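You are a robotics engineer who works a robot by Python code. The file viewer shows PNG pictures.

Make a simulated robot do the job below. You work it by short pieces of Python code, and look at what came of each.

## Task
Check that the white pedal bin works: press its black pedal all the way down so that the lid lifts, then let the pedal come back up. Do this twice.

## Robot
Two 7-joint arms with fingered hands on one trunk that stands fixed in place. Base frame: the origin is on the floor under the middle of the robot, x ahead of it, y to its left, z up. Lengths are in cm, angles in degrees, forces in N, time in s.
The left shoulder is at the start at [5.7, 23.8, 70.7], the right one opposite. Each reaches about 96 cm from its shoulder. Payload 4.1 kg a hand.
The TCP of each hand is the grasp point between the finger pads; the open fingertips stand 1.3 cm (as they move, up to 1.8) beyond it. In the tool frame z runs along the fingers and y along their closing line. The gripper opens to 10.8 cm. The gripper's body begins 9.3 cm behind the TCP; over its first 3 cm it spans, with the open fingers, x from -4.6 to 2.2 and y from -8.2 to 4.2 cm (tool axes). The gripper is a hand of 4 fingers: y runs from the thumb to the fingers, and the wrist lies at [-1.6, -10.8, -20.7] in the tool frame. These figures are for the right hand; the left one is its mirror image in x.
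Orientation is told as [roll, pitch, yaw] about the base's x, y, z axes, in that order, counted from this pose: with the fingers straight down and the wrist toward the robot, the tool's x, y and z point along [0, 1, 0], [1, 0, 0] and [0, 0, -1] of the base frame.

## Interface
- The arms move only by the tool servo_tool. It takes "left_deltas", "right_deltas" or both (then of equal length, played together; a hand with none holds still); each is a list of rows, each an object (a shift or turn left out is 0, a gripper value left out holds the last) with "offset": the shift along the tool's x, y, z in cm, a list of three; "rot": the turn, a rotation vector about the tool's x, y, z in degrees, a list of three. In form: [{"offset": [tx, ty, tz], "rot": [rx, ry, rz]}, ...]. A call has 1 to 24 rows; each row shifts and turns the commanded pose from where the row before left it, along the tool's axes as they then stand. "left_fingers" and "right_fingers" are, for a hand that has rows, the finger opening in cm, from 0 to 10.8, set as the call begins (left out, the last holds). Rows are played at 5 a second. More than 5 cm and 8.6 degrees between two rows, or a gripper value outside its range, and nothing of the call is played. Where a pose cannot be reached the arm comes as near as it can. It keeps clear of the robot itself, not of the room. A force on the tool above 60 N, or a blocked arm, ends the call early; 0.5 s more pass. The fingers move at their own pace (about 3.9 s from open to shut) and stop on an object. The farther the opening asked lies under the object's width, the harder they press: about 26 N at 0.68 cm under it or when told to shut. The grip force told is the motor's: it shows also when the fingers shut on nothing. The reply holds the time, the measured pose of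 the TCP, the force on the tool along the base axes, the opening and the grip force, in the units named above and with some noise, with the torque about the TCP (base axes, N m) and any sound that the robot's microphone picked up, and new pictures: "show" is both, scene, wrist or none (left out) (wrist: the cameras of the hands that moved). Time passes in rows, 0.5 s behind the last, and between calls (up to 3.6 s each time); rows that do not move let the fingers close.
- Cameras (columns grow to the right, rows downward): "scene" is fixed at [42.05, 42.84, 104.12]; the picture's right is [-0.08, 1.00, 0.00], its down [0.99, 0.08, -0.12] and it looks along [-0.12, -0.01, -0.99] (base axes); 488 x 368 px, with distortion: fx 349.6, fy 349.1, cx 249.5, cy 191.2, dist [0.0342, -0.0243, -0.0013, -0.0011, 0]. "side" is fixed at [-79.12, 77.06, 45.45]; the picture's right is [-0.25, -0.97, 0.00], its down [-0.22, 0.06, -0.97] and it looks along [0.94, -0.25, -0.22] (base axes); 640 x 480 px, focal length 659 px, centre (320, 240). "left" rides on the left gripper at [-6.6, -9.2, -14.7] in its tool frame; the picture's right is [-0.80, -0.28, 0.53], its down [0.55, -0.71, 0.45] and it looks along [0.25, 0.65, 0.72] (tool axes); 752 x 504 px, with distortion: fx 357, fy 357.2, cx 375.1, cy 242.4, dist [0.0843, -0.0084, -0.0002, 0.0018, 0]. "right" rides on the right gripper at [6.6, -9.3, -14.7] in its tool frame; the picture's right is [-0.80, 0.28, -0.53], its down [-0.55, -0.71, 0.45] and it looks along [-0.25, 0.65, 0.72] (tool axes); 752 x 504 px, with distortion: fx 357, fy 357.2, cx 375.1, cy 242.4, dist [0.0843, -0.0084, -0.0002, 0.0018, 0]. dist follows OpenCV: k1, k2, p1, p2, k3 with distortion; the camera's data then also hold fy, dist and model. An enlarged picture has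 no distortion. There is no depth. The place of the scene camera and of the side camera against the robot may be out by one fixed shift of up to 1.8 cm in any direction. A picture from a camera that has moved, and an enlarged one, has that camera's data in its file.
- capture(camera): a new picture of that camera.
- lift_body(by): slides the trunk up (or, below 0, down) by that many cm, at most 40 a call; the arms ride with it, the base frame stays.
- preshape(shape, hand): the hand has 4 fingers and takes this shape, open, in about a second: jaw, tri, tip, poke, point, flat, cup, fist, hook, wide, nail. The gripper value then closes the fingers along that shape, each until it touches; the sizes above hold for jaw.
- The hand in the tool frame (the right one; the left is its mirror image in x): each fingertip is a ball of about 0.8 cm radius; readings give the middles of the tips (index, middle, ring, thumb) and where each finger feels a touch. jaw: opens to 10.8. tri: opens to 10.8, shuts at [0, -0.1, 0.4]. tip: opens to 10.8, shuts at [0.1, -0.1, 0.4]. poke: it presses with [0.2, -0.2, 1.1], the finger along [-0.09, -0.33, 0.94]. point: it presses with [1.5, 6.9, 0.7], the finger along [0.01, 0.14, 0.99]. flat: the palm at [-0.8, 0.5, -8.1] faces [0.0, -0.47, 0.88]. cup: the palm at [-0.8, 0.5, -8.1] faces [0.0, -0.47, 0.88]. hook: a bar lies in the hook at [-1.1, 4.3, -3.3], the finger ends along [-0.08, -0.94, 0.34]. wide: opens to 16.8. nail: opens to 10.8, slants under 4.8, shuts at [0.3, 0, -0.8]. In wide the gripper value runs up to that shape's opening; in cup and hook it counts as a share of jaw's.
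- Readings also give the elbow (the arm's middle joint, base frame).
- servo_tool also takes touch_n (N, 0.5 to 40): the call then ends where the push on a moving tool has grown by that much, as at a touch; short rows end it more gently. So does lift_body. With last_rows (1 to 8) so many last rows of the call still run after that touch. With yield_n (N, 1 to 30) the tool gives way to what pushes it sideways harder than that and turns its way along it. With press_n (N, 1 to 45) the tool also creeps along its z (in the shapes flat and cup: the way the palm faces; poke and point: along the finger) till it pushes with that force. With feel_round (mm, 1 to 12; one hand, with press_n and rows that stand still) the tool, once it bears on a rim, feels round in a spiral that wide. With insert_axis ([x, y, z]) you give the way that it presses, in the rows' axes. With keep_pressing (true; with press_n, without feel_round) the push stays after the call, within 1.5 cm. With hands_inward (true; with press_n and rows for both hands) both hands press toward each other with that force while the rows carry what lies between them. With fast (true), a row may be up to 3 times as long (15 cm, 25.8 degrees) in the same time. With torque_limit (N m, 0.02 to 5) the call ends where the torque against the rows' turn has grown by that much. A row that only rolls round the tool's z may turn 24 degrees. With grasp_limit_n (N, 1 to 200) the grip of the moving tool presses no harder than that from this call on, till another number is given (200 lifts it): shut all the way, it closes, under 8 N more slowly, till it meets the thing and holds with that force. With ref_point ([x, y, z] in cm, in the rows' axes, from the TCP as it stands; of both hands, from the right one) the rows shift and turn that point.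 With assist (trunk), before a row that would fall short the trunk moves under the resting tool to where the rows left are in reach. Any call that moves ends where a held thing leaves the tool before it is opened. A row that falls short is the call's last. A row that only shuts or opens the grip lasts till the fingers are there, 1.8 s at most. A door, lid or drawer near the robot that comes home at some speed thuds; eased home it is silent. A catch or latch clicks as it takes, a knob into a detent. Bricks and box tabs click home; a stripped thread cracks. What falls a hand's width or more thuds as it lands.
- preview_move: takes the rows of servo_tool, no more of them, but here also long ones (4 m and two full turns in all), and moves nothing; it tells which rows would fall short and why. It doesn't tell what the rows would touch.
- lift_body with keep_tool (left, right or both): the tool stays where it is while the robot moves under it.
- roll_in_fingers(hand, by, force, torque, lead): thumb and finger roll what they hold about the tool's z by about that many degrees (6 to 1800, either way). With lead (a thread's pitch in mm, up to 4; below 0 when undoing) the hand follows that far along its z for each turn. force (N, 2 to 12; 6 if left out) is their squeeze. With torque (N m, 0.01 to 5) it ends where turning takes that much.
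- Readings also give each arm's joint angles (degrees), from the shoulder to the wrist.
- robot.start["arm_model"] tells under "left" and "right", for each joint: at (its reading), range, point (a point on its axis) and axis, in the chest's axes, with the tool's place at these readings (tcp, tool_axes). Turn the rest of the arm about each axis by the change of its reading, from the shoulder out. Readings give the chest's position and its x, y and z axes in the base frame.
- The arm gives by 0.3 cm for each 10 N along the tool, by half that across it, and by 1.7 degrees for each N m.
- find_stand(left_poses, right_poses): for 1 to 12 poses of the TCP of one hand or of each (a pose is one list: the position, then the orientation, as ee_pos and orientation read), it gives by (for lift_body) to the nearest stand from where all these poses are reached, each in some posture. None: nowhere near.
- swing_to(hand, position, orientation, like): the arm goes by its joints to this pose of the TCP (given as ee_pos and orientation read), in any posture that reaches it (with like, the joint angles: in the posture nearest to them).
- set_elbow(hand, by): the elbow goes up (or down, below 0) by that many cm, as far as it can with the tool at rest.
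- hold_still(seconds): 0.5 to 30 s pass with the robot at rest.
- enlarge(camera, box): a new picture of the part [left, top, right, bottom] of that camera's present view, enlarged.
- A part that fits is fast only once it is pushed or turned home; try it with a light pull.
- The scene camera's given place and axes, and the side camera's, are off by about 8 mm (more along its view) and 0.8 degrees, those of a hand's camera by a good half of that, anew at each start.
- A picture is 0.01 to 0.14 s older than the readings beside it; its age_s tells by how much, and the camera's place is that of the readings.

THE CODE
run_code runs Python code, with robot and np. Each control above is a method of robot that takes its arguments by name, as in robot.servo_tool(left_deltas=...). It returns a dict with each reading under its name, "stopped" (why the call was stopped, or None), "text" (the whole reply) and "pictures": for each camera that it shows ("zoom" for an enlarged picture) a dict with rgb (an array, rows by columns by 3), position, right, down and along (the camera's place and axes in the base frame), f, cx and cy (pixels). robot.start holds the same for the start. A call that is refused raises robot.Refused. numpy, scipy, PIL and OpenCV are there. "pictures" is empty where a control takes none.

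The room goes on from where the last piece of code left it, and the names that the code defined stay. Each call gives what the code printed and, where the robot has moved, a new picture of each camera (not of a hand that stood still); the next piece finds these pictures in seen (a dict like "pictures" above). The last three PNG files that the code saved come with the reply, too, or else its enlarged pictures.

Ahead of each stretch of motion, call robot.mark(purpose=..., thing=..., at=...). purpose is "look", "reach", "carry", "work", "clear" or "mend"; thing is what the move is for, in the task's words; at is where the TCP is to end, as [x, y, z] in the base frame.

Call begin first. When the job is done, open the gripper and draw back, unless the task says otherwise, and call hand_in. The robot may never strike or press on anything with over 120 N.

Request:
begin()

```text
The code runs in /workdir/runs/start0.
time_s: 0.0
left_ee_pos: [31.15, 37.22, 24.16]
left_orientation: [0.0, 0.0, -0.2]
left_ft_force: [0.0, 0.8, -0.3]
left_wrist_torque: [-0.01, 0.02, 0.01]
left_grip_width: 10.79
left_grip_force: 0.0
left_shape: jaw
left_fingertips: [[-0.9, 6.09, 0.4], [0.97, 6.16, 0.45], [2.75, 6.12, -0.05], [0.68, -6.11, 0.2]]
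left_joint angles: [-35.7, 33.7, -8.2, 138.9, 11.0, -60.6, 23.4]
left_elbow: [-13.32, 43.07, 43.15]
right_ee_pos: [41.19, 2.15, 31.24]
right_orientation: [-0.1, 0.1, -0.1]
right_ft_force: [-0.1, -0.3, 0.6]
right_wrist_torque: [-0.01, -0.02, -0.02]
right_grip_width: 10.78
right_grip_force: 0.0
right_shape: jaw
right_fingertips: [[0.93, 6.1, 0.38], [-0.97, 6.2, 0.45], [-2.85, 6.24, 0.07], [-0.7, -6.07, 0.18]]
right_joint angles: [1.0, -6.5, -53.7, 120.4, -32.6, -99.9, 40.3]
right_elbow: [9.3, -16.99, 32.9]
trunk travel left (down, up): [-21.0, 73.0]
chest position: [0.15, 0.1, 70.29]
chest axes: [[1.0, -0.0004, -0.0009], [0.0004, 1.0, -0.0016], [0.0009, 0.0016, 1.0]]
at 0 s; pictures: scene, right, left, side
```

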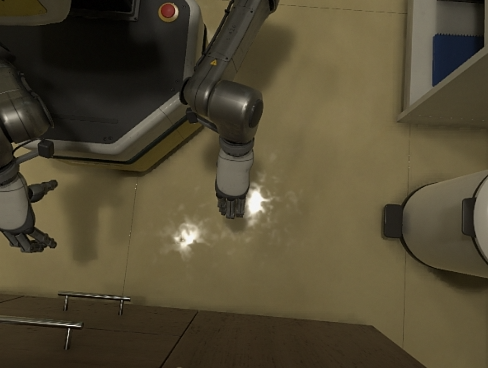

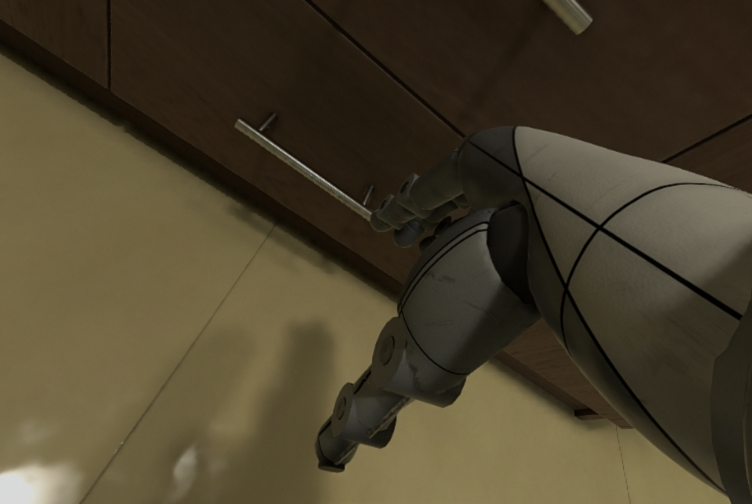

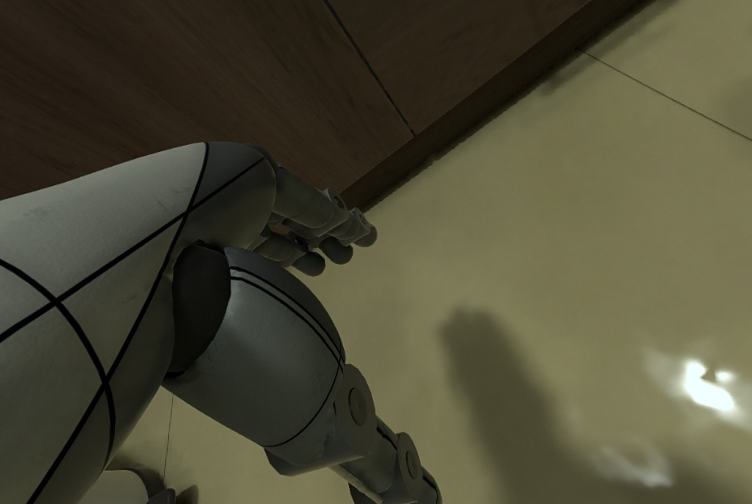

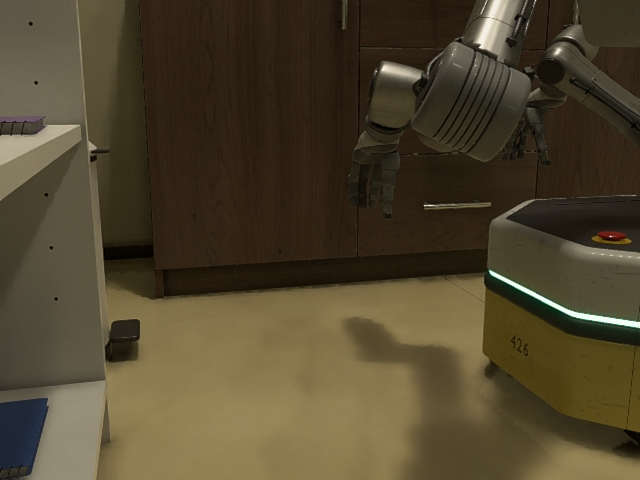

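```python
print(robot.start.keys())
print(robot.start['arm_model']['left'])
a=robot.enlarge(camera='scene',box=[368,160,488,290])
b=robot.enlarge(camera='side',box=[70,290,170,380])
c=robot.enlarge(camera='side',box=[40,110,200,400])
for r in (a,b,c):
    z=r['pictures']['zoom']; print({k:(v if k!='rgb' else v.shape) for k,v in z.items()})
```

```text
dict_keys(['stopped', 'text', 'time_s', 'left_ee_pos', 'left_orientation', 'left_ft_force', 'left_wrist_torque', 'left_grip_width', 'left_grip_force', 'left_shape', 'left_fingertips', 'left_joint angles', 'left_elbow', 'right_ee_pos', 'right_orientation', 'right_ft_force', 'right_wrist_torque', 'right_grip_width', 'right_grip_force', 'right_shape', 'right_fingertips', 'right_joint angles', 'right_elbow', 'trunk travel left (down, up)', 'chest position', 'chest axes', 'pictures', 'arm_model'])
{'at': [-35.67, 33.71, -8.25, 138.95, 10.95, -60.55, 23.4], 'range': [[-66.0, 170.0], [-23.0, 147.0], [-147.0, 147.0], [2.0, 144.0], [-164.0, 164.0], [-115.0, 115.0], [-172.0, 172.0]], 'point': [[6.94, 16.46, 0.06], [5.67, 23.69, 0.46], [-0.75, 29.47, -7.12], [-13.25, 43.11, -26.76], [-2.68, 40.61, -28.68], [20.35, 38.81, -25.12], [23.66, 38.82, -29.51]], 'axis': [[0.0003, -0.9549, -0.297], [0.8129, 0.1732, -0.556], [0.5584, -0.5029, 0.6597], [-0.2803, -0.8629, -0.4206], [-0.9339, 0.3465, -0.0885], [-0.3174, -0.9171, -0.2413], [-0.6026, -0.0015, 0.7981]], 'slides': [False, False, False, False, False, False, False], 'tcp': [31.19, 37.23, -45.81], 'tool_axes': [[0.0005, 1.0, 0.0022], [1.0, -0.0005, 0.0009], [0.0009, 0.0022, -1.0]]}
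{'position': array([ 42.05,  42.84, 104.12]), 'right': array([-0.0789,  0.9969,  0.    ]), 'down': array([ 0.9896,  0.0784, -0.121 ]), 'along': array([-0.1206, -0.0096, -0.9927]), 'f': 1004.2, 'cx': -228.2, 'cy': 89.2, 'age_s': 0.051, 'rgb': (372, 488, 3)}
{'position': array([-79.12,  77.06,  45.45]), 'right': array([-0.254 , -0.9672,  0.    ]), 'down': array([-0.2173,  0.0571, -0.9744]), 'along': array([ 0.9425, -0.2475, -0.2247]), 'f': 3516.8, 'cx': 1386.7, 'cy': -266.7, 'age_s': 0.042, 'rgb': (480, 640, 3)}
{'position': array([-79.12,  77.06,  45.45]), 'right': array([-0.254 , -0.9672,  0.    ]), 'down': array([-0.2173,  0.0571, -0.9744]), 'along': array([ 0.9425, -0.2475, -0.2247]), 'f': 1091.4, 'cx': 529.7, 'cy': 215.2, 'age_s': 0.042, 'rgb': (480, 640, 3)}
at 0 s; pictures: 002_zoom.png, 003_zoom.png, 004_zoom.png
```

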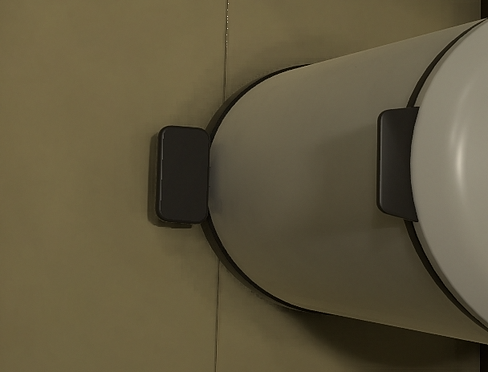

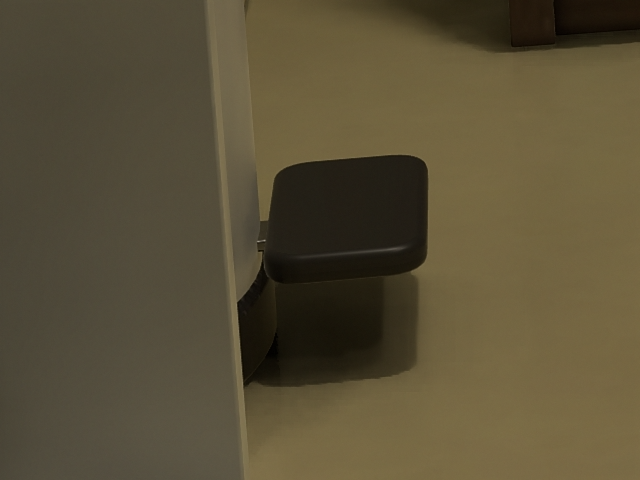

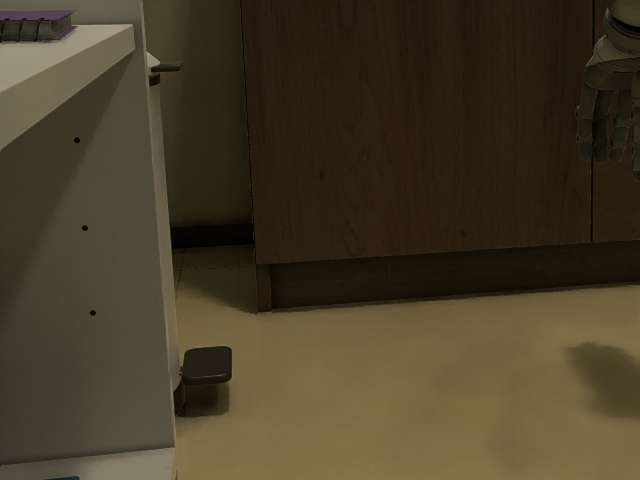

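```python
import cv2
from PIL import Image
A=a['pictures']['zoom'];B=b['pictures']['zoom'];C=c['pictures']['zoom']
S=robot.start['pictures']
def ray(p,u,v):
    if 'dist' in p and p['dist'] is not None:
        K=np.array([[p['f'],0,p['cx']],[0,p.get('fy',p['f']),p['cy']],[0,0,1.]])
        x,y=cv2.undistortPoints(np.array([[[u,v]]],float),K,np.array(p['dist'],float))[0,0]
    else:
        x,y=(u-p['cx'])/p['f'],(v-p['cy'])/p['f']
    d=np.array(p['along'])+x*np.array(p['right'])+y*np.array(p['down'])
    return np.array(p['position'],float),d/np.linalg.norm(d)
def onz(p,u,v,z):
    o,d=ray(p,u,v); return o+d*(z-o[2])/d[2]
def tri(*rs):
    M=np.zeros((3,3));q=np.zeros(3)
    for o,d in rs:
        P=np.eye(3)-np.outer(d,d);M+=P;q+=P@o
    x=np.linalg.solve(M,q)
    return x.round(2),[round(float(np.linalg.norm(np.cross(x-o,d))),2) for o,d in rs]
def proj(p,X):
    d=np.array(X,float)-p['position']; x=d@p['right']/(d@p['along']);y=d@p['down']/(d@p['along'])
    if 'dist' in p and p['dist'] is not None:
        K=np.array([[p['f'],0,p['cx']],[0,p.get('fy',p['f']),p['cy']],[0,0,1.]])
        return cv2.projectPoints(np.array([[x,y,1.]]),np.zeros(3),np.zeros(3),K,np.array(p['dist'],float))[0][0,0]
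    return np.array([p['cx']+p['f']*x,p['cy']+p['f']*y])
print('centre',tri(ray(A,184,174),ray(B,349,205)))
print('near front',tri(ray(A,160,126),ray(B,427,246)))
print('far front',tri(ray(A,157,221),ray(B,427,155)))
print('near back',tri(ray(A,210,128),ray(B,266,256)))
print('far back',tri(ray(A,208,222),ray(B,278,164)))
print('tab',tri(ray(A,378,160),ray(C,181,64)))
for uv in [(402,121),(407,108)]: print('shelf',onz(S['scene'],*uv,0))
for uv in [(202,215),(208,125),(300,65),(300,310),(240,280),(240,88)]: print('bin foot',onz(A,*uv,1.5))
for uv in [(163,297),(480,273)]: print('cab',onz(S['side'],*uv,0))
print('shelf side',onz(S['side'],108,440,0))
print(proj(S['scene'],[31.15+6.1,37.22+1,24.16-.4]),proj(S['side'],[31.15-6.1,37.22+.7,24.16-.2]),proj(S['side'],[31.15+6.1,37.22+1,24.16-.4]))
d=robot.enlarge(camera='scene',box=[195,165,275,235])
e=robot.enlarge(camera='side',box=[320,140,430,230])
f=robot.enlarge(camera='left',box=[80,420,240,504])
```

```text
centre (array([35.13, 82.72,  4.54]), [0.43, 0.43])
near front (array([30.56, 80.21,  4.57]), [0.41, 0.41])
far front (array([39.94, 80.27,  4.37]), [0.43, 0.43])
near back (array([30.4 , 85.08,  4.78]), [0.4, 0.4])
far back (array([39.65, 85.15,  4.61]), [0.45, 0.45])
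tab (array([35.36, 83.18, 35.88]), [0.34, 0.34])
shelf [4.17454370e+00 8.66171045e+01 1.42108547e-14]
shelf [-5.33971454e-02  8.80079057e+01  0.00000000e+00]
bin foot [38.95163974 86.34704088  1.5       ]
bin foot [29.74063432 86.71012099  1.5       ]
bin foot [22.77097697 96.0140375   1.5       ]
bin foot [47.63644738 96.39972132  1.5       ]
bin foot [45.14565334 90.33568299  1.5       ]
bin foot [25.65559648 89.89293398  1.5       ]
cab [65.67539476 75.25358387  0.        ]
cab [65.47361683 -2.60479336  0.        ]
shelf side [ 4.59619649 84.11701678  0.        ]
[231.11381424 211.22388278] [386.68549366 216.9981602 ] [362.52812297 206.16988239]
at 0 s; pictures: 005_zoom.png, 006_zoom.png, 007_zoom.png
```

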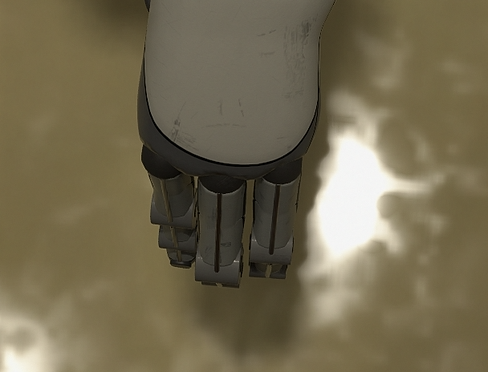

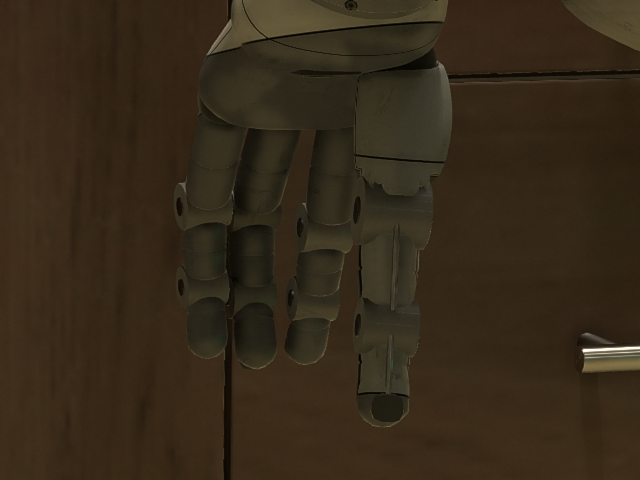

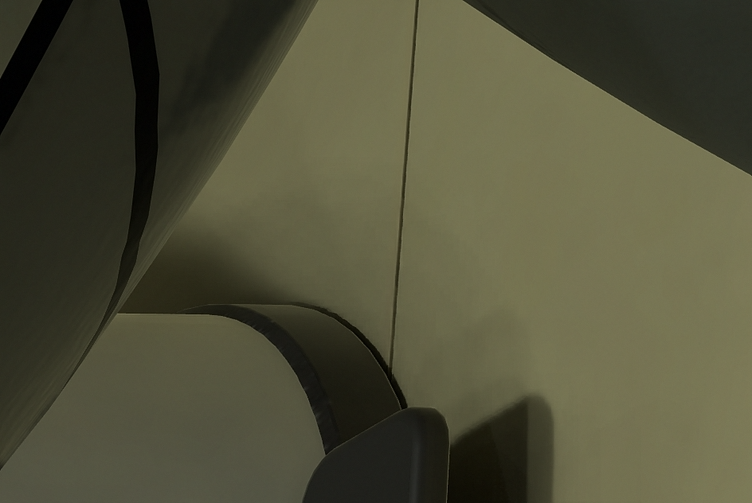

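```python
from scipy.spatial.transform import Rotation as Rot, Slerp
E=e['pictures']['zoom'];F=f['pictures']['zoom']
R0=np.array([[0,1,0],[1,0,0],[0,0,-1.]]).T
def Rof(o): return Rot.from_euler('xyz',o,degrees=True).as_matrix()@R0
def oof(R): return Rot.from_matrix(R@R0.T).as_euler('xyz',degrees=True)
st=robot.start
for t in st['left_fingertips']:
    X=np.array(st['left_ee_pos'])+Rof(st['left_orientation'])@t; print(X.round(1),proj(E,X).round())
print('far front 3 cams',tri(ray(A,160,219),ray(B,422,157),ray(F,428,411)))
print('scene+left',tri(ray(A,160,219),ray(F,428,411)),'side+left',tri(ray(B,422,157),ray(F,428,411)))
print('estop',tri(ray(S['scene'],168,11),ray(S['side'],612,236)))
for yaw in (60,75,90):
  for pit in (-15,-20,-25,-30):
    o=[0,pit,yaw]; R=Rof(o)
    r=robot.find_stand(left_poses=[[35,82,9]+o,[35,82,1.5]+o])
    print(yaw,pit,(R@[.09,-.33,.94]).round(2),r['text'][:200])
```

```text
[37.2 36.3 23.8] [305. 351.]
[37.3 38.2 23.7] [254. 354.]
[37.3 39.9 24.2] [207. 342.]
[25.  37.9 24. ] [382. 411.]
far front 3 cams (array([39.12, 80.54,  4.41]), [0.77, 0.52, 0.68])
scene+left (array([39.3 , 81.65,  3.33]), [0.49, 0.49]) side+left (array([38.25, 80.  ,  4.72]), [0.01, 0.01])
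estop (array([-8.43, 19.61, 26.83]), [0.04, 0.04])
60 -15 [-0.12 -0.02 -0.99] by: -20.0
60 -20 [-0.07  0.05 -1.  ] by: -20.0
60 -25 [-0.03  0.13 -0.99] by: -20.0
60 -30 [ 0.01  0.2  -0.98] by: -20.0
75 -15 [-0.11 -0.05 -0.99] by: -20.0
75 -20 [-0.08  0.03 -1.  ] by: -20.0
75 -25 [-0.06  0.12 -0.99] by: -20.0
75 -30 [-0.04  0.2  -0.98] by: -20.0
90 -15 [-0.09 -0.08 -0.99] by: -20.0
90 -20 [-0.09  0.01 -1.  ] by: -20.0
90 -25 [-0.09  0.1  -0.99] by: -20.0
90 -30 [-0.09  0.18 -0.98] by: -20.0
at 0 s; pictures: scene, side
```

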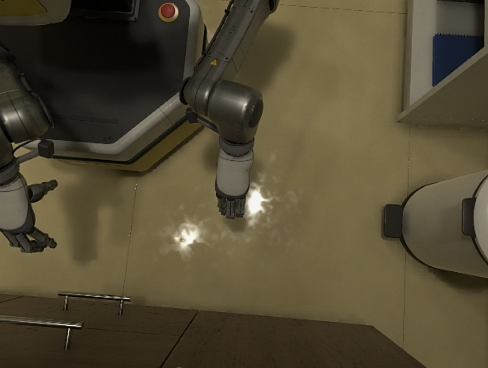

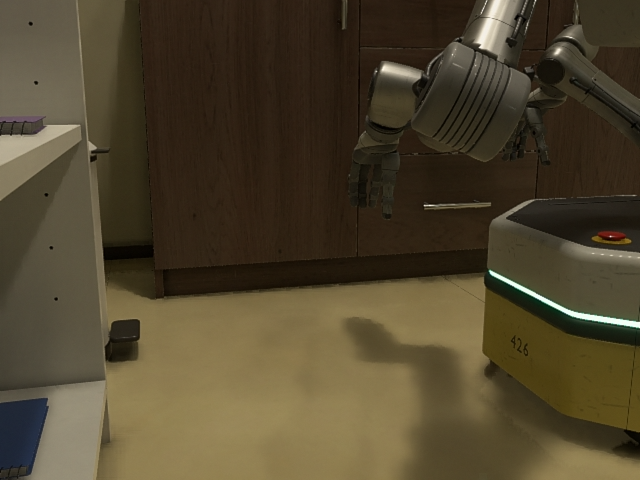

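```python
from scipy.optimize import least_squares
AM=st['arm_model']
def fk(h,q):
    m=AM[h];R=np.eye(3);t=np.zeros(3);pts=[]
    for i in range(7):
        p=np.array(m['point'][i]);ax=np.array(m['axis'][i]);ax=ax/np.linalg.norm(ax)
        pts.append(R@p+t)
        Ri=Rot.from_rotvec(ax*np.radians(q[i]-m['at'][i])).as_matrix()
        t=R@(p-Ri@p)+t;R=R@Ri
    return R@np.array(m['tcp'])+t,R@np.array(m['tool_axes']).T,np.array(pts)
def ik(h,p,R,dz,q0):
    ch=np.array(st['chest position'])+[0,0,dz];rg=np.array(AM[h]['range'])
    def res(q):
        P,Rr,_=fk(h,q)
        return np.r_[P+ch-p,Rot.from_matrix(Rr@R.T).as_rotvec()*30,(q-q0)*.001]
    s=least_squares(res,np.clip(q0,rg[:,0]+1,rg[:,1]-1),bounds=(rg[:,0],rg[:,1]))
    return s.x,np.linalg.norm(s.fun[:6]),fk(h,s.x)[2]+ch
q0=np.array(st['left_joint angles'])
for yaw in (65,80):
 for pit in (-20,-30):
  for dz in (0,-3,-6,-10,-15,-20):
    q,er,pts=ik('left',np.array([35,82,2.]),Rof([0,pit,yaw]),dz,q0)
    print(yaw,pit,dz,q.round(),round(er,2),pts[3].round(),pts[5].round())
print(AM['right'])
def rows_to(p0,Ra,way,mm=4.5,md=8):
    rows=[];p=np.array(p0,float);R=Ra
    for p1,R1 in way:
        p1=np.array(p1,float);rv=Rot.from_matrix(R.T@R1).as_rotvec(degrees=True)
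        n=int(max(1,np.ceil(np.linalg.norm(p1-p)/mm),np.ceil(np.linalg.norm(rv)/md)))
        dp=(p1-p)/n
        for i in range(n):
            rows.append({'offset':(R.T@dp).tolist(),'rot':(rv/n).tolist()})
            R=R@Rot.from_rotvec(rv/n,degrees=True).as_matrix()
        p=p1
    return rows
Rt=Rof([0,-22,72])
rows=rows_to(st['left_ee_pos'],Rof(st['left_orientation']),[([35,80,10],Rt),([35,82,6],Rt),([35,82,2],Rt)])
print(len(rows),robot.preview_move(left_deltas=rows)['text'])
g=robot.enlarge(camera='side',box=[440,0,640,260])
h=robot.enlarge(camera='scene',box=[0,0,260,260])
```

```text
65 -20 0 [  4.  47. -47.  20. -54. -21. 170.] 0.01 [12. 50. 43.] [26. 67. 18.]
65 -20 -3 [ -5.  41.  -7.  35. -56. -19. 133.] 0.0 [ 7. 49. 38.] [26. 67. 18.]
65 -20 -6 [  7.  18.  54.  50. -26. -14.  36.] 0.0 [14. 38. 29.] [26. 67. 18.]
65 -20 -10 [ -3.  23.  36.  61. -24. -25.  54.] 0.0 [ 7. 41. 26.] [26. 67. 18.]
65 -20 -15 [ -9.  27.  29.  72. -16. -34.  56.] 0.0 [ 4. 43. 22.] [26. 67. 18.]
65 -20 -20 [-13.  30.  27.  82. -11. -43.  55.] 0.0 [ 1. 44. 18.] [26. 67. 18.]
65 -30 0 [  3.  39. -15.  16. -89. -28. 172.] 0.8 [12. 47. 40.] [25. 64. 15.]
65 -30 -3 [ -1.  47. -39.  30. -55. -35. 163.] 0.0 [ 9. 51. 40.] [25. 65. 15.]
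65 -30 -6 [ -8.  46. -22.  42. -56. -34. 148.] 0.0 [ 5. 51. 37.] [25. 65. 15.]
65 -30 -10 [-13.  40.  -0.  53. -56. -31. 127.] 0.0 [ 2. 49. 32.] [25. 65. 15.]
65 -30 -15 [  3.  12.  54.  70. -27. -18.  34.] 0.0 [11. 35. 19.] [25. 65. 15.]
65 -30 -20 [ -7.  19.  39.  79. -27. -29.  52.] 0.0 [ 4. 38. 15.] [25. 65. 15.]
80 -20 0 [  6.  40. -32.  22. -31. -31. 140.] 0.0 [14. 47. 41.] [30. 65. 18.]
80 -20 -3 [ -1.  38.  -9.  37. -34. -36. 120.] 0.0 [10. 47. 37.] [30. 65. 18.]
80 -20 -6 [ -4.  36.   2.  47. -33. -39. 107.] 0.0 [ 7. 47. 33.] [30. 65. 18.]
80 -20 -10 [ -7.  34.  11.  59. -29. -44.  94.] 0.0 [ 6. 46. 29.] [30. 65. 18.]
80 -20 -15 [ -9.  33.  17.  70. -24. -50.  83.] 0.0 [ 4. 45. 24.] [30. 65. 18.]
80 -20 -20 [-10.  33.  20.  80. -20. -56.  75.] 0.0 [ 3. 46. 19.] [30. 65. 18.]
80 -30 0 [ 12.  39. -78.  13. -10. -39. 164.] 0.01 [16. 46. 40.] [30. 63. 15.]
80 -30 -3 [  2.  41. -29.  31. -39. -44. 144.] 0.0 [11. 48. 38.] [30. 63. 15.]
80 -30 -6 [ -4.  41. -16.  43. -41. -46. 132.] 0.0 [ 8. 48. 35.] [30. 63. 15.]
80 -30 -10 [ -8.  39.  -3.  55. -41. -48. 118.] 0.0 [ 5. 48. 30.] [30. 63. 15.]
80 -30 -15 [-11.  35.   8.  66. -39. -50. 103.] 0.0 [ 3. 46. 25.] [30. 63. 15.]
80 -30 -20 [-12.  33.  16.  76. -35. -53.  90.] 0.0 [ 2. 45. 19.] [30. 63. 15.]
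{'at': [1.03, -6.51, -53.75, 120.39, -32.56, -99.92, 40.3], 'range': [[-66.0, 170.0], [-23.0, 147.0], [-147.0, 147.0], [2.0, 144.0], [-164.0, 164.0], [-115.0, 115.0], [-172.0, 172.0]], 'point': [[6.94, -16.68, 0.01], [6.98, -24.04, 0.0], [7.18, -22.72, -11.41], [9.49, -17.1, -37.7], [15.71, -8.79, -33.99], [30.21, 0.5, -18.19], [33.52, 0.51, -22.58]], 'axis': [[-0.0003, -0.9558, 0.294], [-0.9998, -0.0053, -0.0181], [0.0174, 0.1149, -0.9932], [0.8106, -0.5832, -0.0533], [0.4961, 0.6356, 0.5915], [0.5158, -0.7638, 0.3881], [0.6025, 0.0014, -0.7981]], 'slides': [False, False, False, False, False, False, False], 'tcp': [41.05, 2.16, -38.87], 'tool_axes': [[0.0004, 1.0, 0.0021], [1.0, -0.0004, 0.0009], [0.0009, 0.0021, -1.0]]}
13 every row is in reach
left fingertips at the last pose, as now bent (base frame): [[37.6, 87.3, 4.1], [35.8, 88.0, 4.1], [34.0, 88.4, 4.5], [32.6, 77.0, -0.3]]
at 0 s; pictures: scene, side, 022_zoom.png, 023_zoom.png
```

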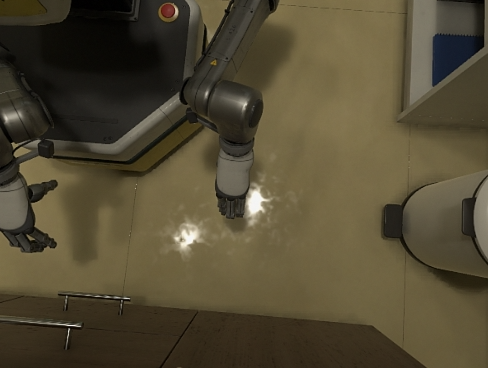

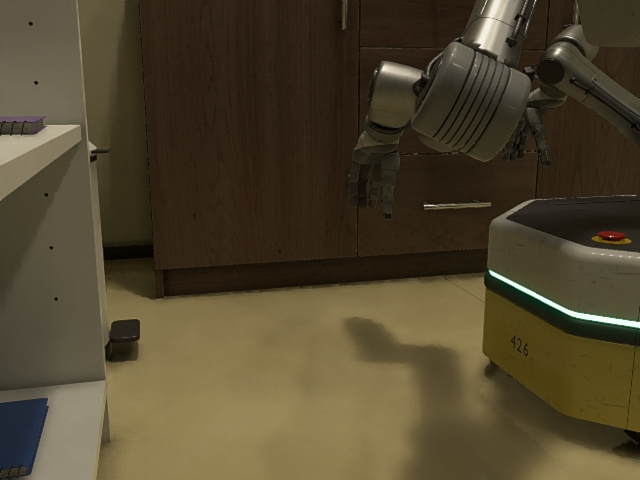

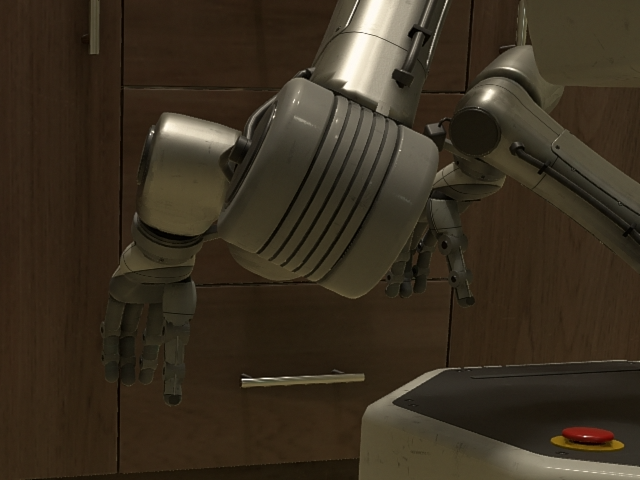

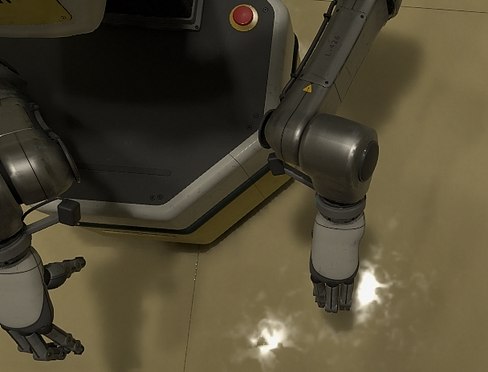

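```python
TIP=np.array([-1.5,6.9,0.7])
Rt=Rof([0,3,72]); print('finger',Rt@[-.01,.14,.99])
tip_h=np.array([34.7,82.0,7.5]); p_h=tip_h-Rt@TIP; print(p_h)
p0=np.array(st['left_ee_pos']);Ra=Rof(st['left_orientation'])
sl=Slerp([0,1],Rot.from_matrix([Ra,Rt]))
N=16;way=[]
c1=p0+(p_h-p0)*[.4,.4,.15];c2=p_h+[0,-2,7]
for i in range(1,N+1):
    t=i/N;s=.5*t+.5*(3*t*t-2*t**3)
    way.append(((1-s)**3*p0+3*s*(1-s)**2*c1+3*s*s*(1-s)*c2+s**3*p_h,sl(min(1,s*1.15)).as_matrix()))
rows=rows_to(p0,Ra,way,mm=4.95,md=8.5)
print(len(rows),[round(np.linalg.norm(r['offset']),1) for r in rows])
print([(p+R@TIP).round(1).tolist() for p,R in way])
print(robot.preview_move(left_deltas=rows_to(p0,Ra,way+[(p_h-[0,0,7.3],Rt)],mm=4.95,md=8.5))['text'])
print(ik('left',p_h-[0,0,7],Rt,0,q0))
```

```text
finger [ 0.03670268  0.08059856 -0.99597027]
[31.15544098 75.94507104  8.56015877]
16 [np.float64(1.8), np.float64(2.3), np.float64(2.8), np.float64(3.2), np.float64(3.6), np.float64(3.8), np.float64(3.9), np.float64(3.8), np.float64(3.6), np.float64(3.3), np.float64(2.9), np.float64(2.4), np.float64(2.0), np.float64(1.5), np.float64(1.1), np.float64(0.8)]
[[38.1, 37.8, 23.2], [38.2, 40.6, 22.8], [38.2, 43.9, 22.2], [38.2, 47.7, 21.5], [38.1, 51.9, 20.6], [37.9, 56.3, 19.6], [37.7, 60.7, 18.5], [37.3, 65.0, 17.2], [36.9, 69.1, 15.9], [36.4, 72.7, 14.5], [35.9, 75.7, 13.0], [35.3, 78.2, 11.7], [34.8, 80.1, 10.4], [34.7, 81.1, 9.2], [34.7, 81.7, 8.3], [34.7, 82.0, 7.5]]
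every row is in reach
left fingertips at the last pose, as now bent (base frame): [[33.8, 81.5, 0.7], [32.1, 82.2, 0.7], [30.3, 82.8, 1.1], [28.6, 70.4, 1.6]]
(array([ -5.40528878,  31.61546931,  12.70680504,  52.51691134,
         3.4032656 , -37.53291381,  61.06782627]), np.float64(0.0005001848337918794), array([[ 7.09      , 16.56      , 70.35      ],
       [ 6.88251581, 23.90863006, 70.36965962],
       [ 5.84013845, 29.93509199, 60.63947945],
       [ 6.49388438, 44.66761978, 38.04402767],
       [11.99430089, 50.73965742, 30.65910539],
       [26.61083651, 67.19530732, 22.79380357],
       [27.55679252, 70.1192045 , 18.23482424]]))
at 0 s; pictures: scene, side
```

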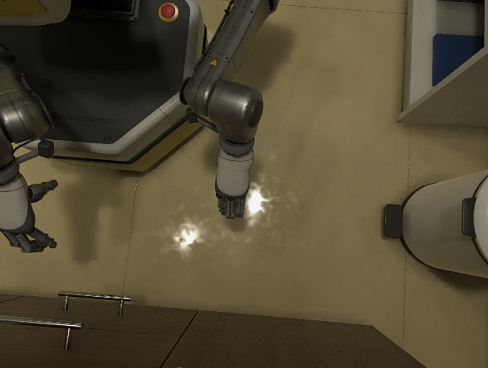

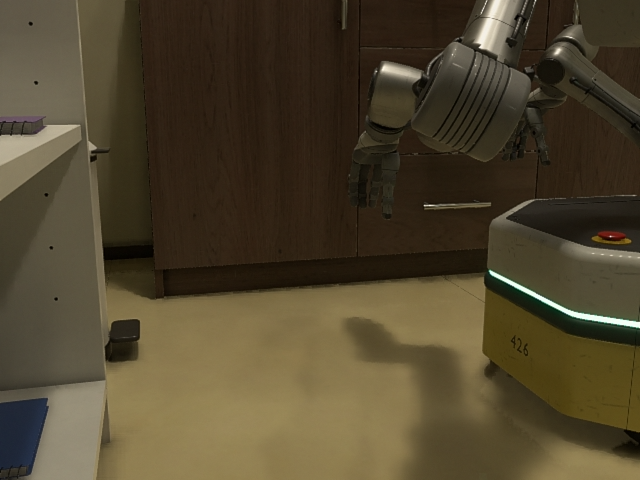

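```python
robot.mark(purpose='reach',thing='black pedal of the white pedal bin',at=p_h.round(1).tolist())
r=robot.preshape(shape='point',hand='left'); print(r['left_fingertips'])
r=robot.servo_tool(left_deltas=rows); print(r['text'])
def tipof(r): return np.array(r['left_ee_pos'])+Rof(r['left_orientation'])@TIP
print(tipof(r))
b2=robot.enlarge(camera='side',box=[70,250,220,380])
a2=robot.enlarge(camera='scene',box=[328,150,488,290])
```

```text
[[-1.45, 6.61, 0.17], [1.08, -0.8, -5.51], [2.77, -1.15, -6.21], [-1.06, 3.61, -2.81]]
time_s: 5.3
left_ee_pos: [30.98, 76.1, 8.61]
left_orientation: [-0.1, 2.9, 72.0]
left_ft_force: [0.2, -0.3, -0.4]
left_wrist_torque: [0.03, 0.04, 0.04]
left_grip_width: 0.02
left_grip_force: 0.1
left_shape: point
left_fingertips: [[-1.38, 6.26, 0.39], [1.08, -0.67, -6.02], [2.76, -1.07, -6.74], [-1.12, 3.4, -2.81]]
left_joint angles: [-9.7, 29.2, 23.0, 71.6, 4.7, -52.2, 51.7]
left_elbow: [3.22, 43.86, 37.49]
right_ee_pos: [41.22, 2.18, 31.26]
right_orientation: [-0.1, 0.1, -0.2]
right_ft_force: [-1.1, -0.6, 0.4]
right_wrist_torque: [-0.01, -0.02, 0.0]
right_grip_width: 10.78
right_grip_force: 0.1
right_shape: jaw
right_fingertips: [[0.93, 6.1, 0.38], [-0.97, 6.2, 0.45], [-2.85, 6.24, 0.07], [-0.7, -6.07, 0.18]]
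right_joint angles: [1.1, -6.6, -53.7, 120.4, -32.6, -100.0, 40.2]
right_elbow: [9.51, -16.87, 32.62]
left joints allow a turn about the tool's z of: [50.0, -90.0]
trunk travel left (down, up): [-21.0, 73.0]
chest position: [0.19, 0.15, 70.29]
chest axes: [[1.0, 0.0, -0.0015], [0.0, 1.0, -0.0022], [0.0015, 0.0022, 1.0]]
[34.52632828 82.15642799  7.56442087]
at 5 s; pictures: scene, left, side, 029_zoom.png, 030_zoom.png
```

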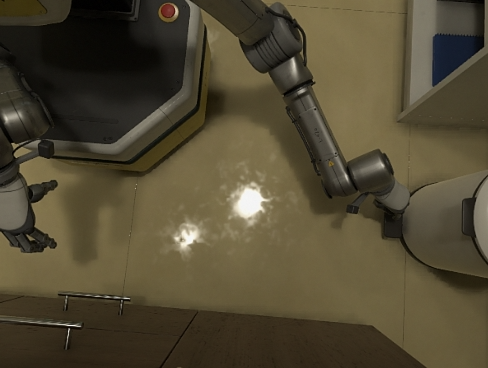

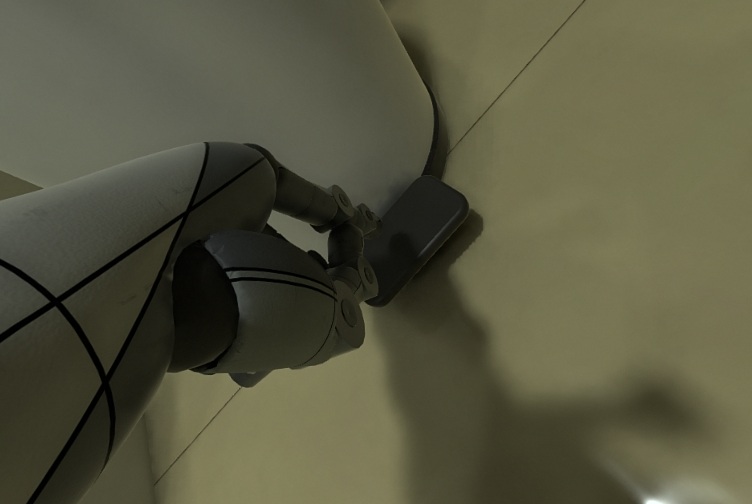

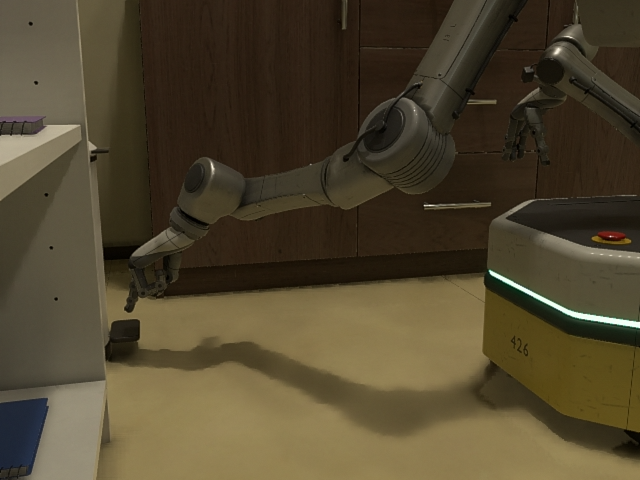

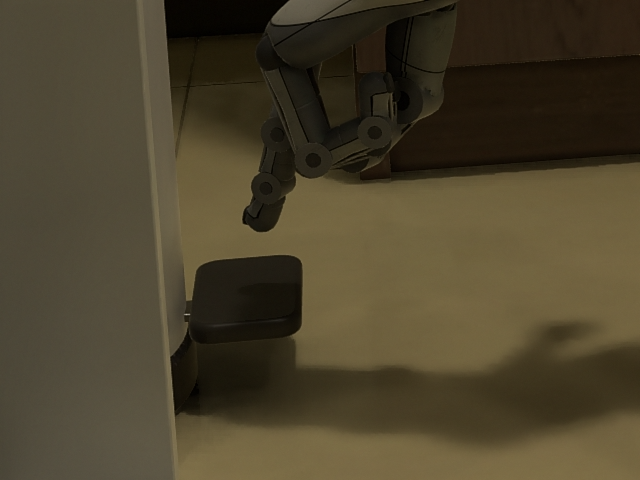

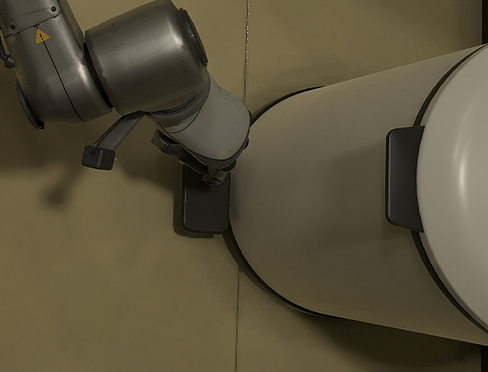

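```python
L=seen['left'];B2=b2['pictures']['zoom'];A2=a2['pictures']['zoom']
def ball(r): return np.array(r['left_ee_pos'])+Rof(r['left_orientation'])@np.array(r['left_fingertips'][0])
X=ball(r);print(X,proj(B2,X),proj(A2,X),proj(L,X))
for z in (4.0,4.5,5):
    print(z,[onz(L,*uv,z).round(1).tolist() for uv in [(425,172),(471,200),(381,301)]])
w=robot.enlarge(camera='left',box=[320,150,510,330])
W=w['pictures']['zoom'];im=W['rgb'].copy()
for z in (X[2],4.5):
    u=proj(W,[X[0],X[1],z]);cv2.circle(im,(int(u[0]),int(u[1])),4,(255,0,0),-1)
Image.fromarray(np.clip(im*1.8,0,255).astype('uint8')).save('w.png')
```

```text
[34.21901278 81.60068659  7.90619371] [258.41090095 223.63468495] [205.02930056 176.63039432] [367.41355531 220.84738501]
4.0 [[39.7, 84.3, 4.0], [39.7, 79.5, 4.0], [30.8, 79.5, 4.0]]
4.5 [[39.6, 83.8, 4.5], [39.6, 79.2, 4.5], [30.9, 79.1, 4.5]]
5 [[39.5, 83.4, 5.0], [39.5, 78.9, 5.0], [31.0, 78.8, 5.0]]
at 5 s; pictures: w.png
```

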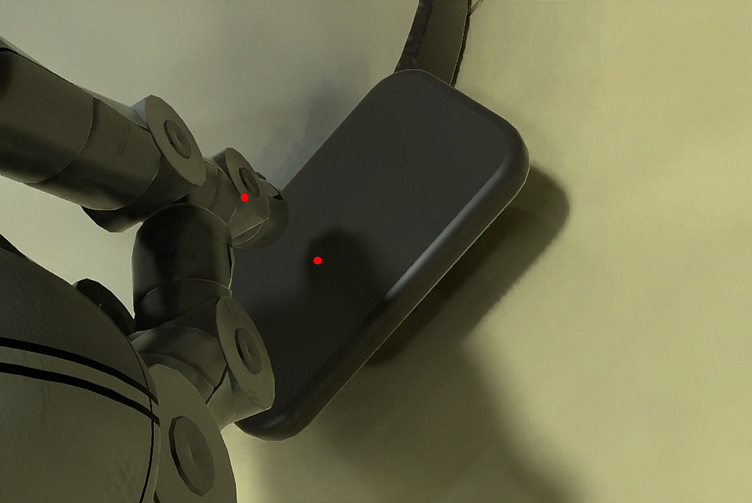

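```python
def mv(steps,**k):
    return robot.servo_tool(left_deltas=[{'offset':(Rt.T@np.array(s,float)).tolist()} for s in steps],**k)
def rep(r):
    print('\n'.join(l for l in r['text'].splitlines() if not l.startswith(('right','chest','trunk'))));print('stopped',r['stopped'],'ball',ball(r).round(2))
robot.mark(purpose='work',thing='black pedal: press it all the way down (first time)',at=[31.6,76.3,2.8])
r=mv([[.2,.1,-.5]]*3+[[0,0,-.5]]*2+[[0,0,-.4]]*5,touch_n=25);rep(r)
b3=robot.enlarge(camera='side',box=[70,270,200,380])
```

```text
time_s: 7.9
left_ee_pos: [31.81, 76.4, 4.64]
left_orientation: [-0.5, 1.3, 71.8]
left_ft_force: [-1.3, -1.9, 12.3]
left_wrist_torque: [0.77, -0.44, 0.0]
left_grip_width: 10.35
left_grip_force: 0.0
left_shape: point
left_fingertips: [[-1.52, 7.12, -0.5], [1.08, -0.67, -6.02], [2.76, -1.07, -6.74], [-1.11, 3.44, -2.98]]
left_touch: [[-1.62, 7.58, 0.22], -, -, -]
left_joint angles: [-5.7, 28.2, 22.3, 60.2, 0.4, -42.6, 53.7]
left_elbow: [5.99, 42.95, 36.99]
left joints allow a turn about the tool's z of: [40.0, -70.0]
stopped None ball [35.48 82.7   4.99]
at 8 s; pictures: scene, left, side, 034_zoom.png
```

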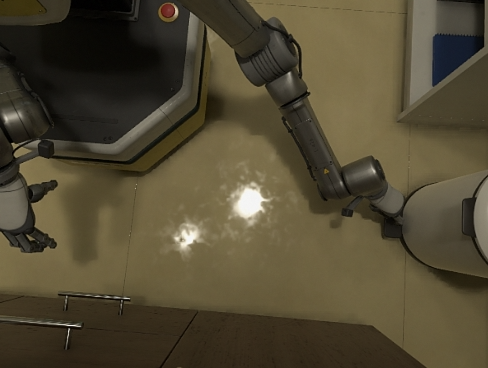

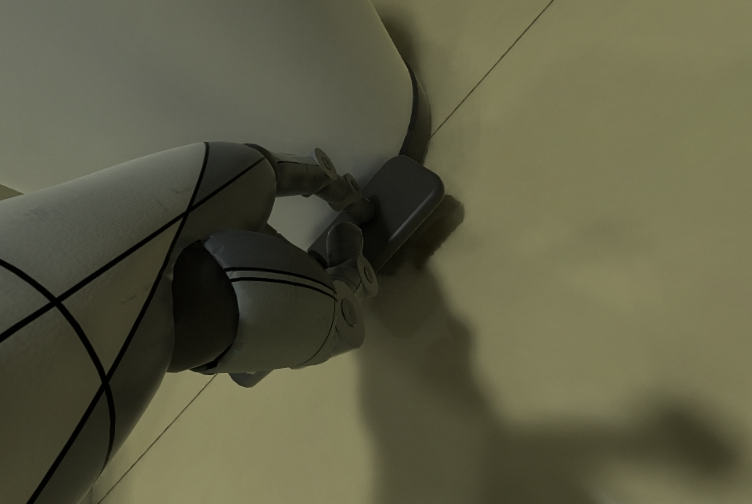

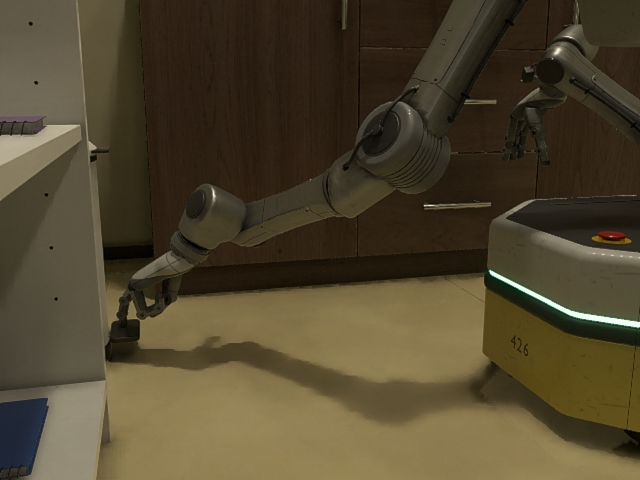

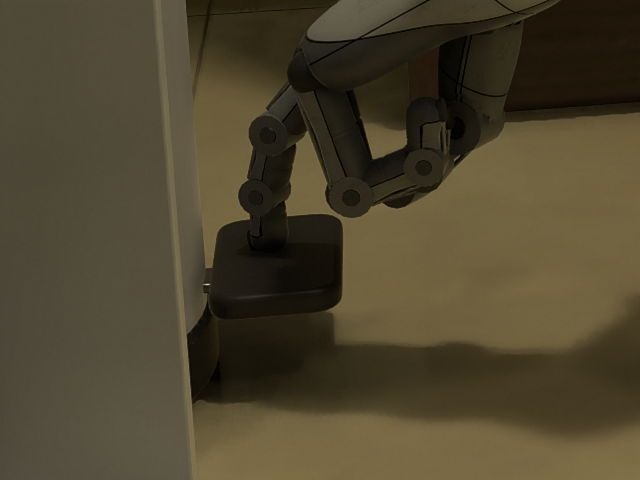

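```python
pc=p_h+[.6,.3,-4.5];Rc=Rt.copy();tipc=pc+Rc@TIP;print(tipc)
def go(tips,Rs,**k):
    global pc,Rc,tipc
    way=[(np.array(t,float)-R@TIP,R) for t,R in zip(tips,Rs)]
    r=robot.servo_tool(left_deltas=rows_to(pc,Rc,way,mm=4.95,md=8.5),**k)
    pc,Rc=way[-1];tipc=pc+Rc@TIP
    return r
n=6
r=go([tipc+np.array([0,0,-1.2])*i/n for i in range(1,n+1)],[Rof([0,3+11*i/n,72]) for i in range(1,n+1)],touch_n=20);rep(r)
b3=robot.enlarge(camera='side',box=[70,270,200,380])
```

```text
[35.3 82.3  3. ]
time_s: 9.6
left_ee_pos: [31.95, 76.97, 4.68]
left_orientation: [-0.2, 12.1, 72.4]
left_ft_force: [-0.4, 0.2, 10.5]
left_wrist_torque: [0.73, -0.4, 0.07]
left_grip_width: 0.0
left_grip_force: 0.0
left_shape: point
left_fingertips: [[-1.64, 6.9, 0.01], [1.08, -0.67, -6.02], [2.76, -1.07, -6.74], [-1.11, 3.44, -2.98]]
left_touch: [[-1.26, 7.53, 0.5], -, -, -]
left_joint angles: [-1.9, 34.6, 19.6, 54.3, 17.2, -50.1, 45.0]
left_elbow: [8.81, 46.98, 39.49]
left joints allow a turn about the tool's z of: [40.0, -50.0]
heard: click
stopped None ball [35.55 82.9   3.23]
at 10 s; pictures: scene, left, side, 037_zoom.png
```

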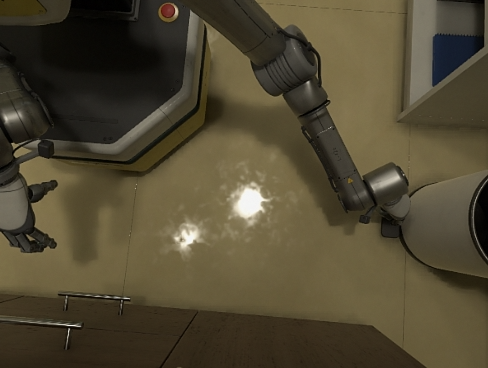

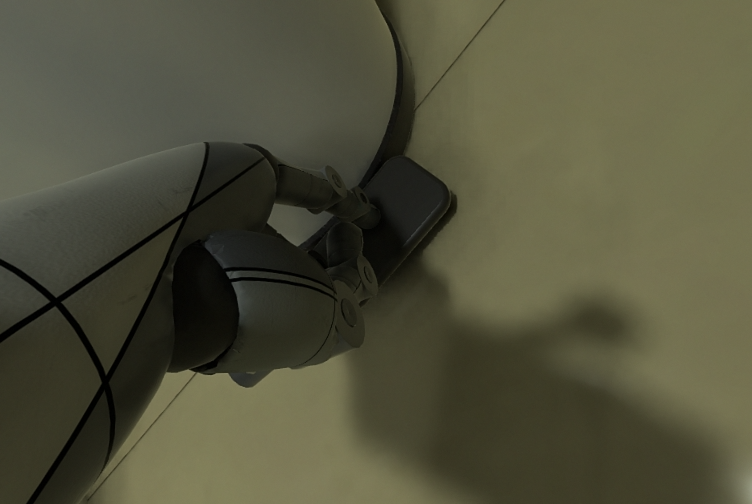

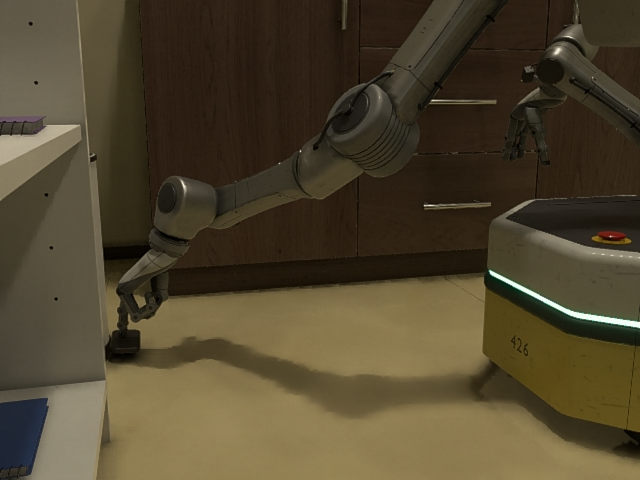

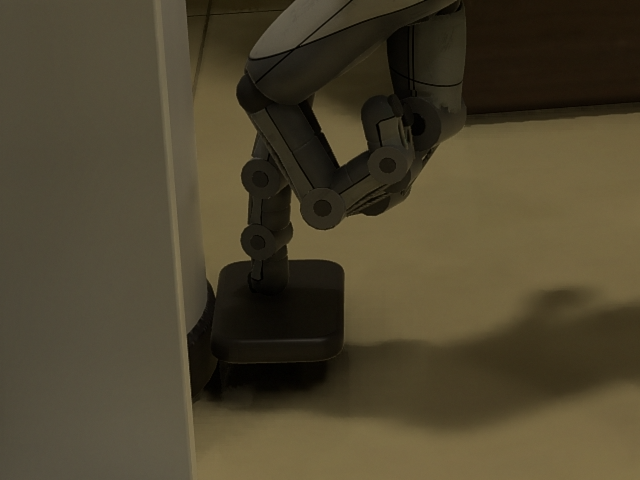

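```python
Rp=Rof([0,14,72])
n=6
r=go([tipc+np.array([0,0,-.2])*i for i in range(1,n+1)],[Rp]*n,touch_n=12);rep(r)
b3=robot.enlarge(camera='side',box=[70,270,200,380])
a3=robot.enlarge(camera='scene',box=[328,150,488,290])
```

```text
time_s: 11.5
left_ee_pos: [31.97, 77.12, 3.79]
left_orientation: [-0.3, 11.6, 72.3]
left_ft_force: [-0.4, 0.0, 16.4]
left_wrist_torque: [1.06, -0.48, 0.02]
left_grip_width: 0.0
left_grip_force: 0.0
left_shape: point
left_fingertips: [[-1.5, 6.8, -0.01], [1.08, -0.67, -6.02], [2.76, -1.07, -6.74], [-1.11, 3.44, -2.98]]
left_touch: [[-1.07, 7.45, 0.46], -, -, -]
left_joint angles: [-0.8, 34.6, 19.0, 51.1, 16.9, -47.5, 44.9]
left_elbow: [9.43, 46.37, 39.22]
left joints allow a turn about the tool's z of: [40.0, -40.0]
stopped None ball [35.43 83.01  2.44]
at 12 s; pictures: scene, left, side, 040_zoom.png, 041_zoom.png
```

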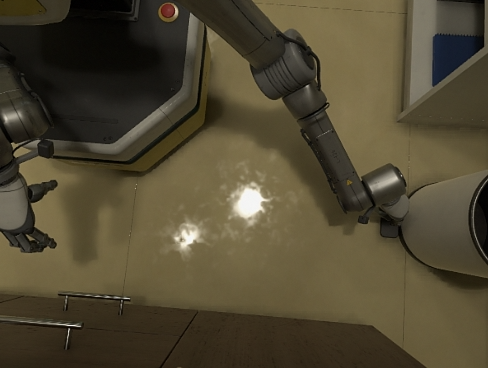

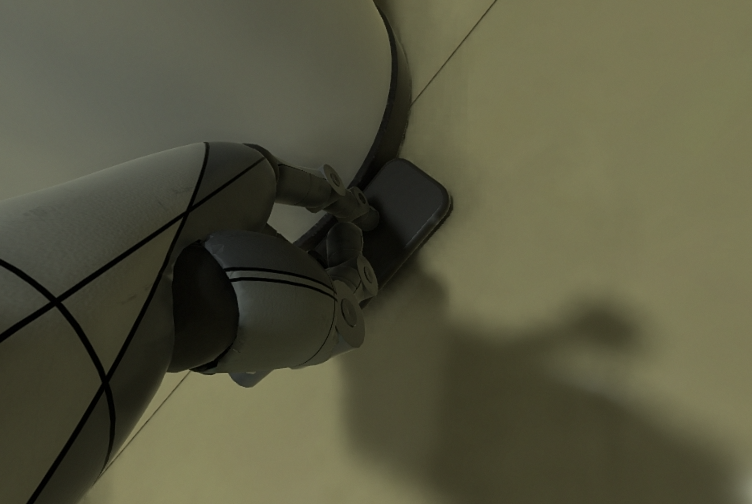

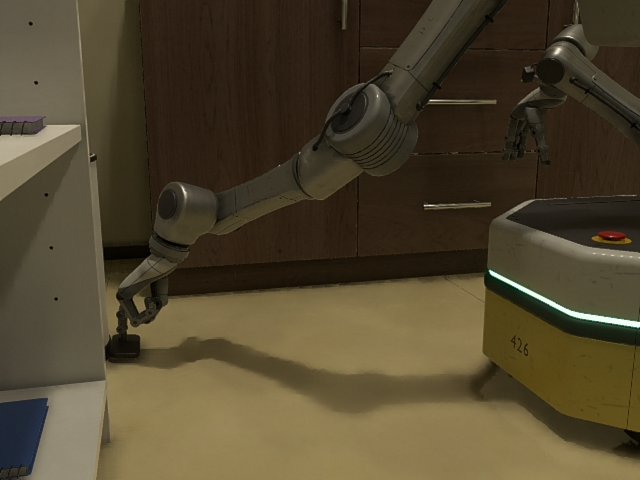

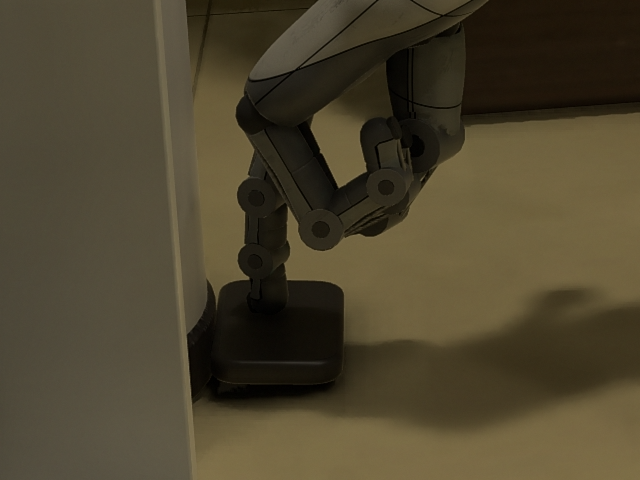

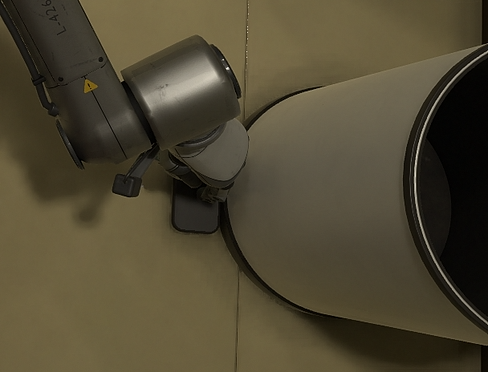

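```python
n=3
r=go([tipc+np.array([0,0,-.17])*i for i in range(1,n+1)],[Rp]*n,touch_n=12);rep(r)
b4=robot.enlarge(camera='side',box=[70,270,200,380]);print(tipc)
```

```text
time_s: 12.6
left_ee_pos: [32.28, 77.21, 3.65]
left_orientation: [-0.4, 10.6, 72.3]
left_ft_force: [-1.3, -1.6, 22.7]
left_wrist_torque: [1.43, -0.7, 0.05]
left_grip_width: 10.37
left_grip_force: 0.0
left_shape: point
left_fingertips: [[-1.42, 6.61, -0.01], [1.08, -0.67, -6.02], [2.76, -1.07, -6.74], [-1.11, 3.44, -2.98]]
left_touch: [[-0.93, 7.36, 0.64], -, -, -]
left_joint angles: [-0.8, 34.2, 18.9, 50.8, 15.8, -46.2, 45.7]
left_elbow: [9.46, 46.52, 39.08]
left joints allow a turn about the tool's z of: [40.0, -40.0]
stopped None ball [35.61 82.97  2.45]
[35.3  82.3   0.09]
at 13 s; pictures: scene, left, side, 044_zoom.png
```

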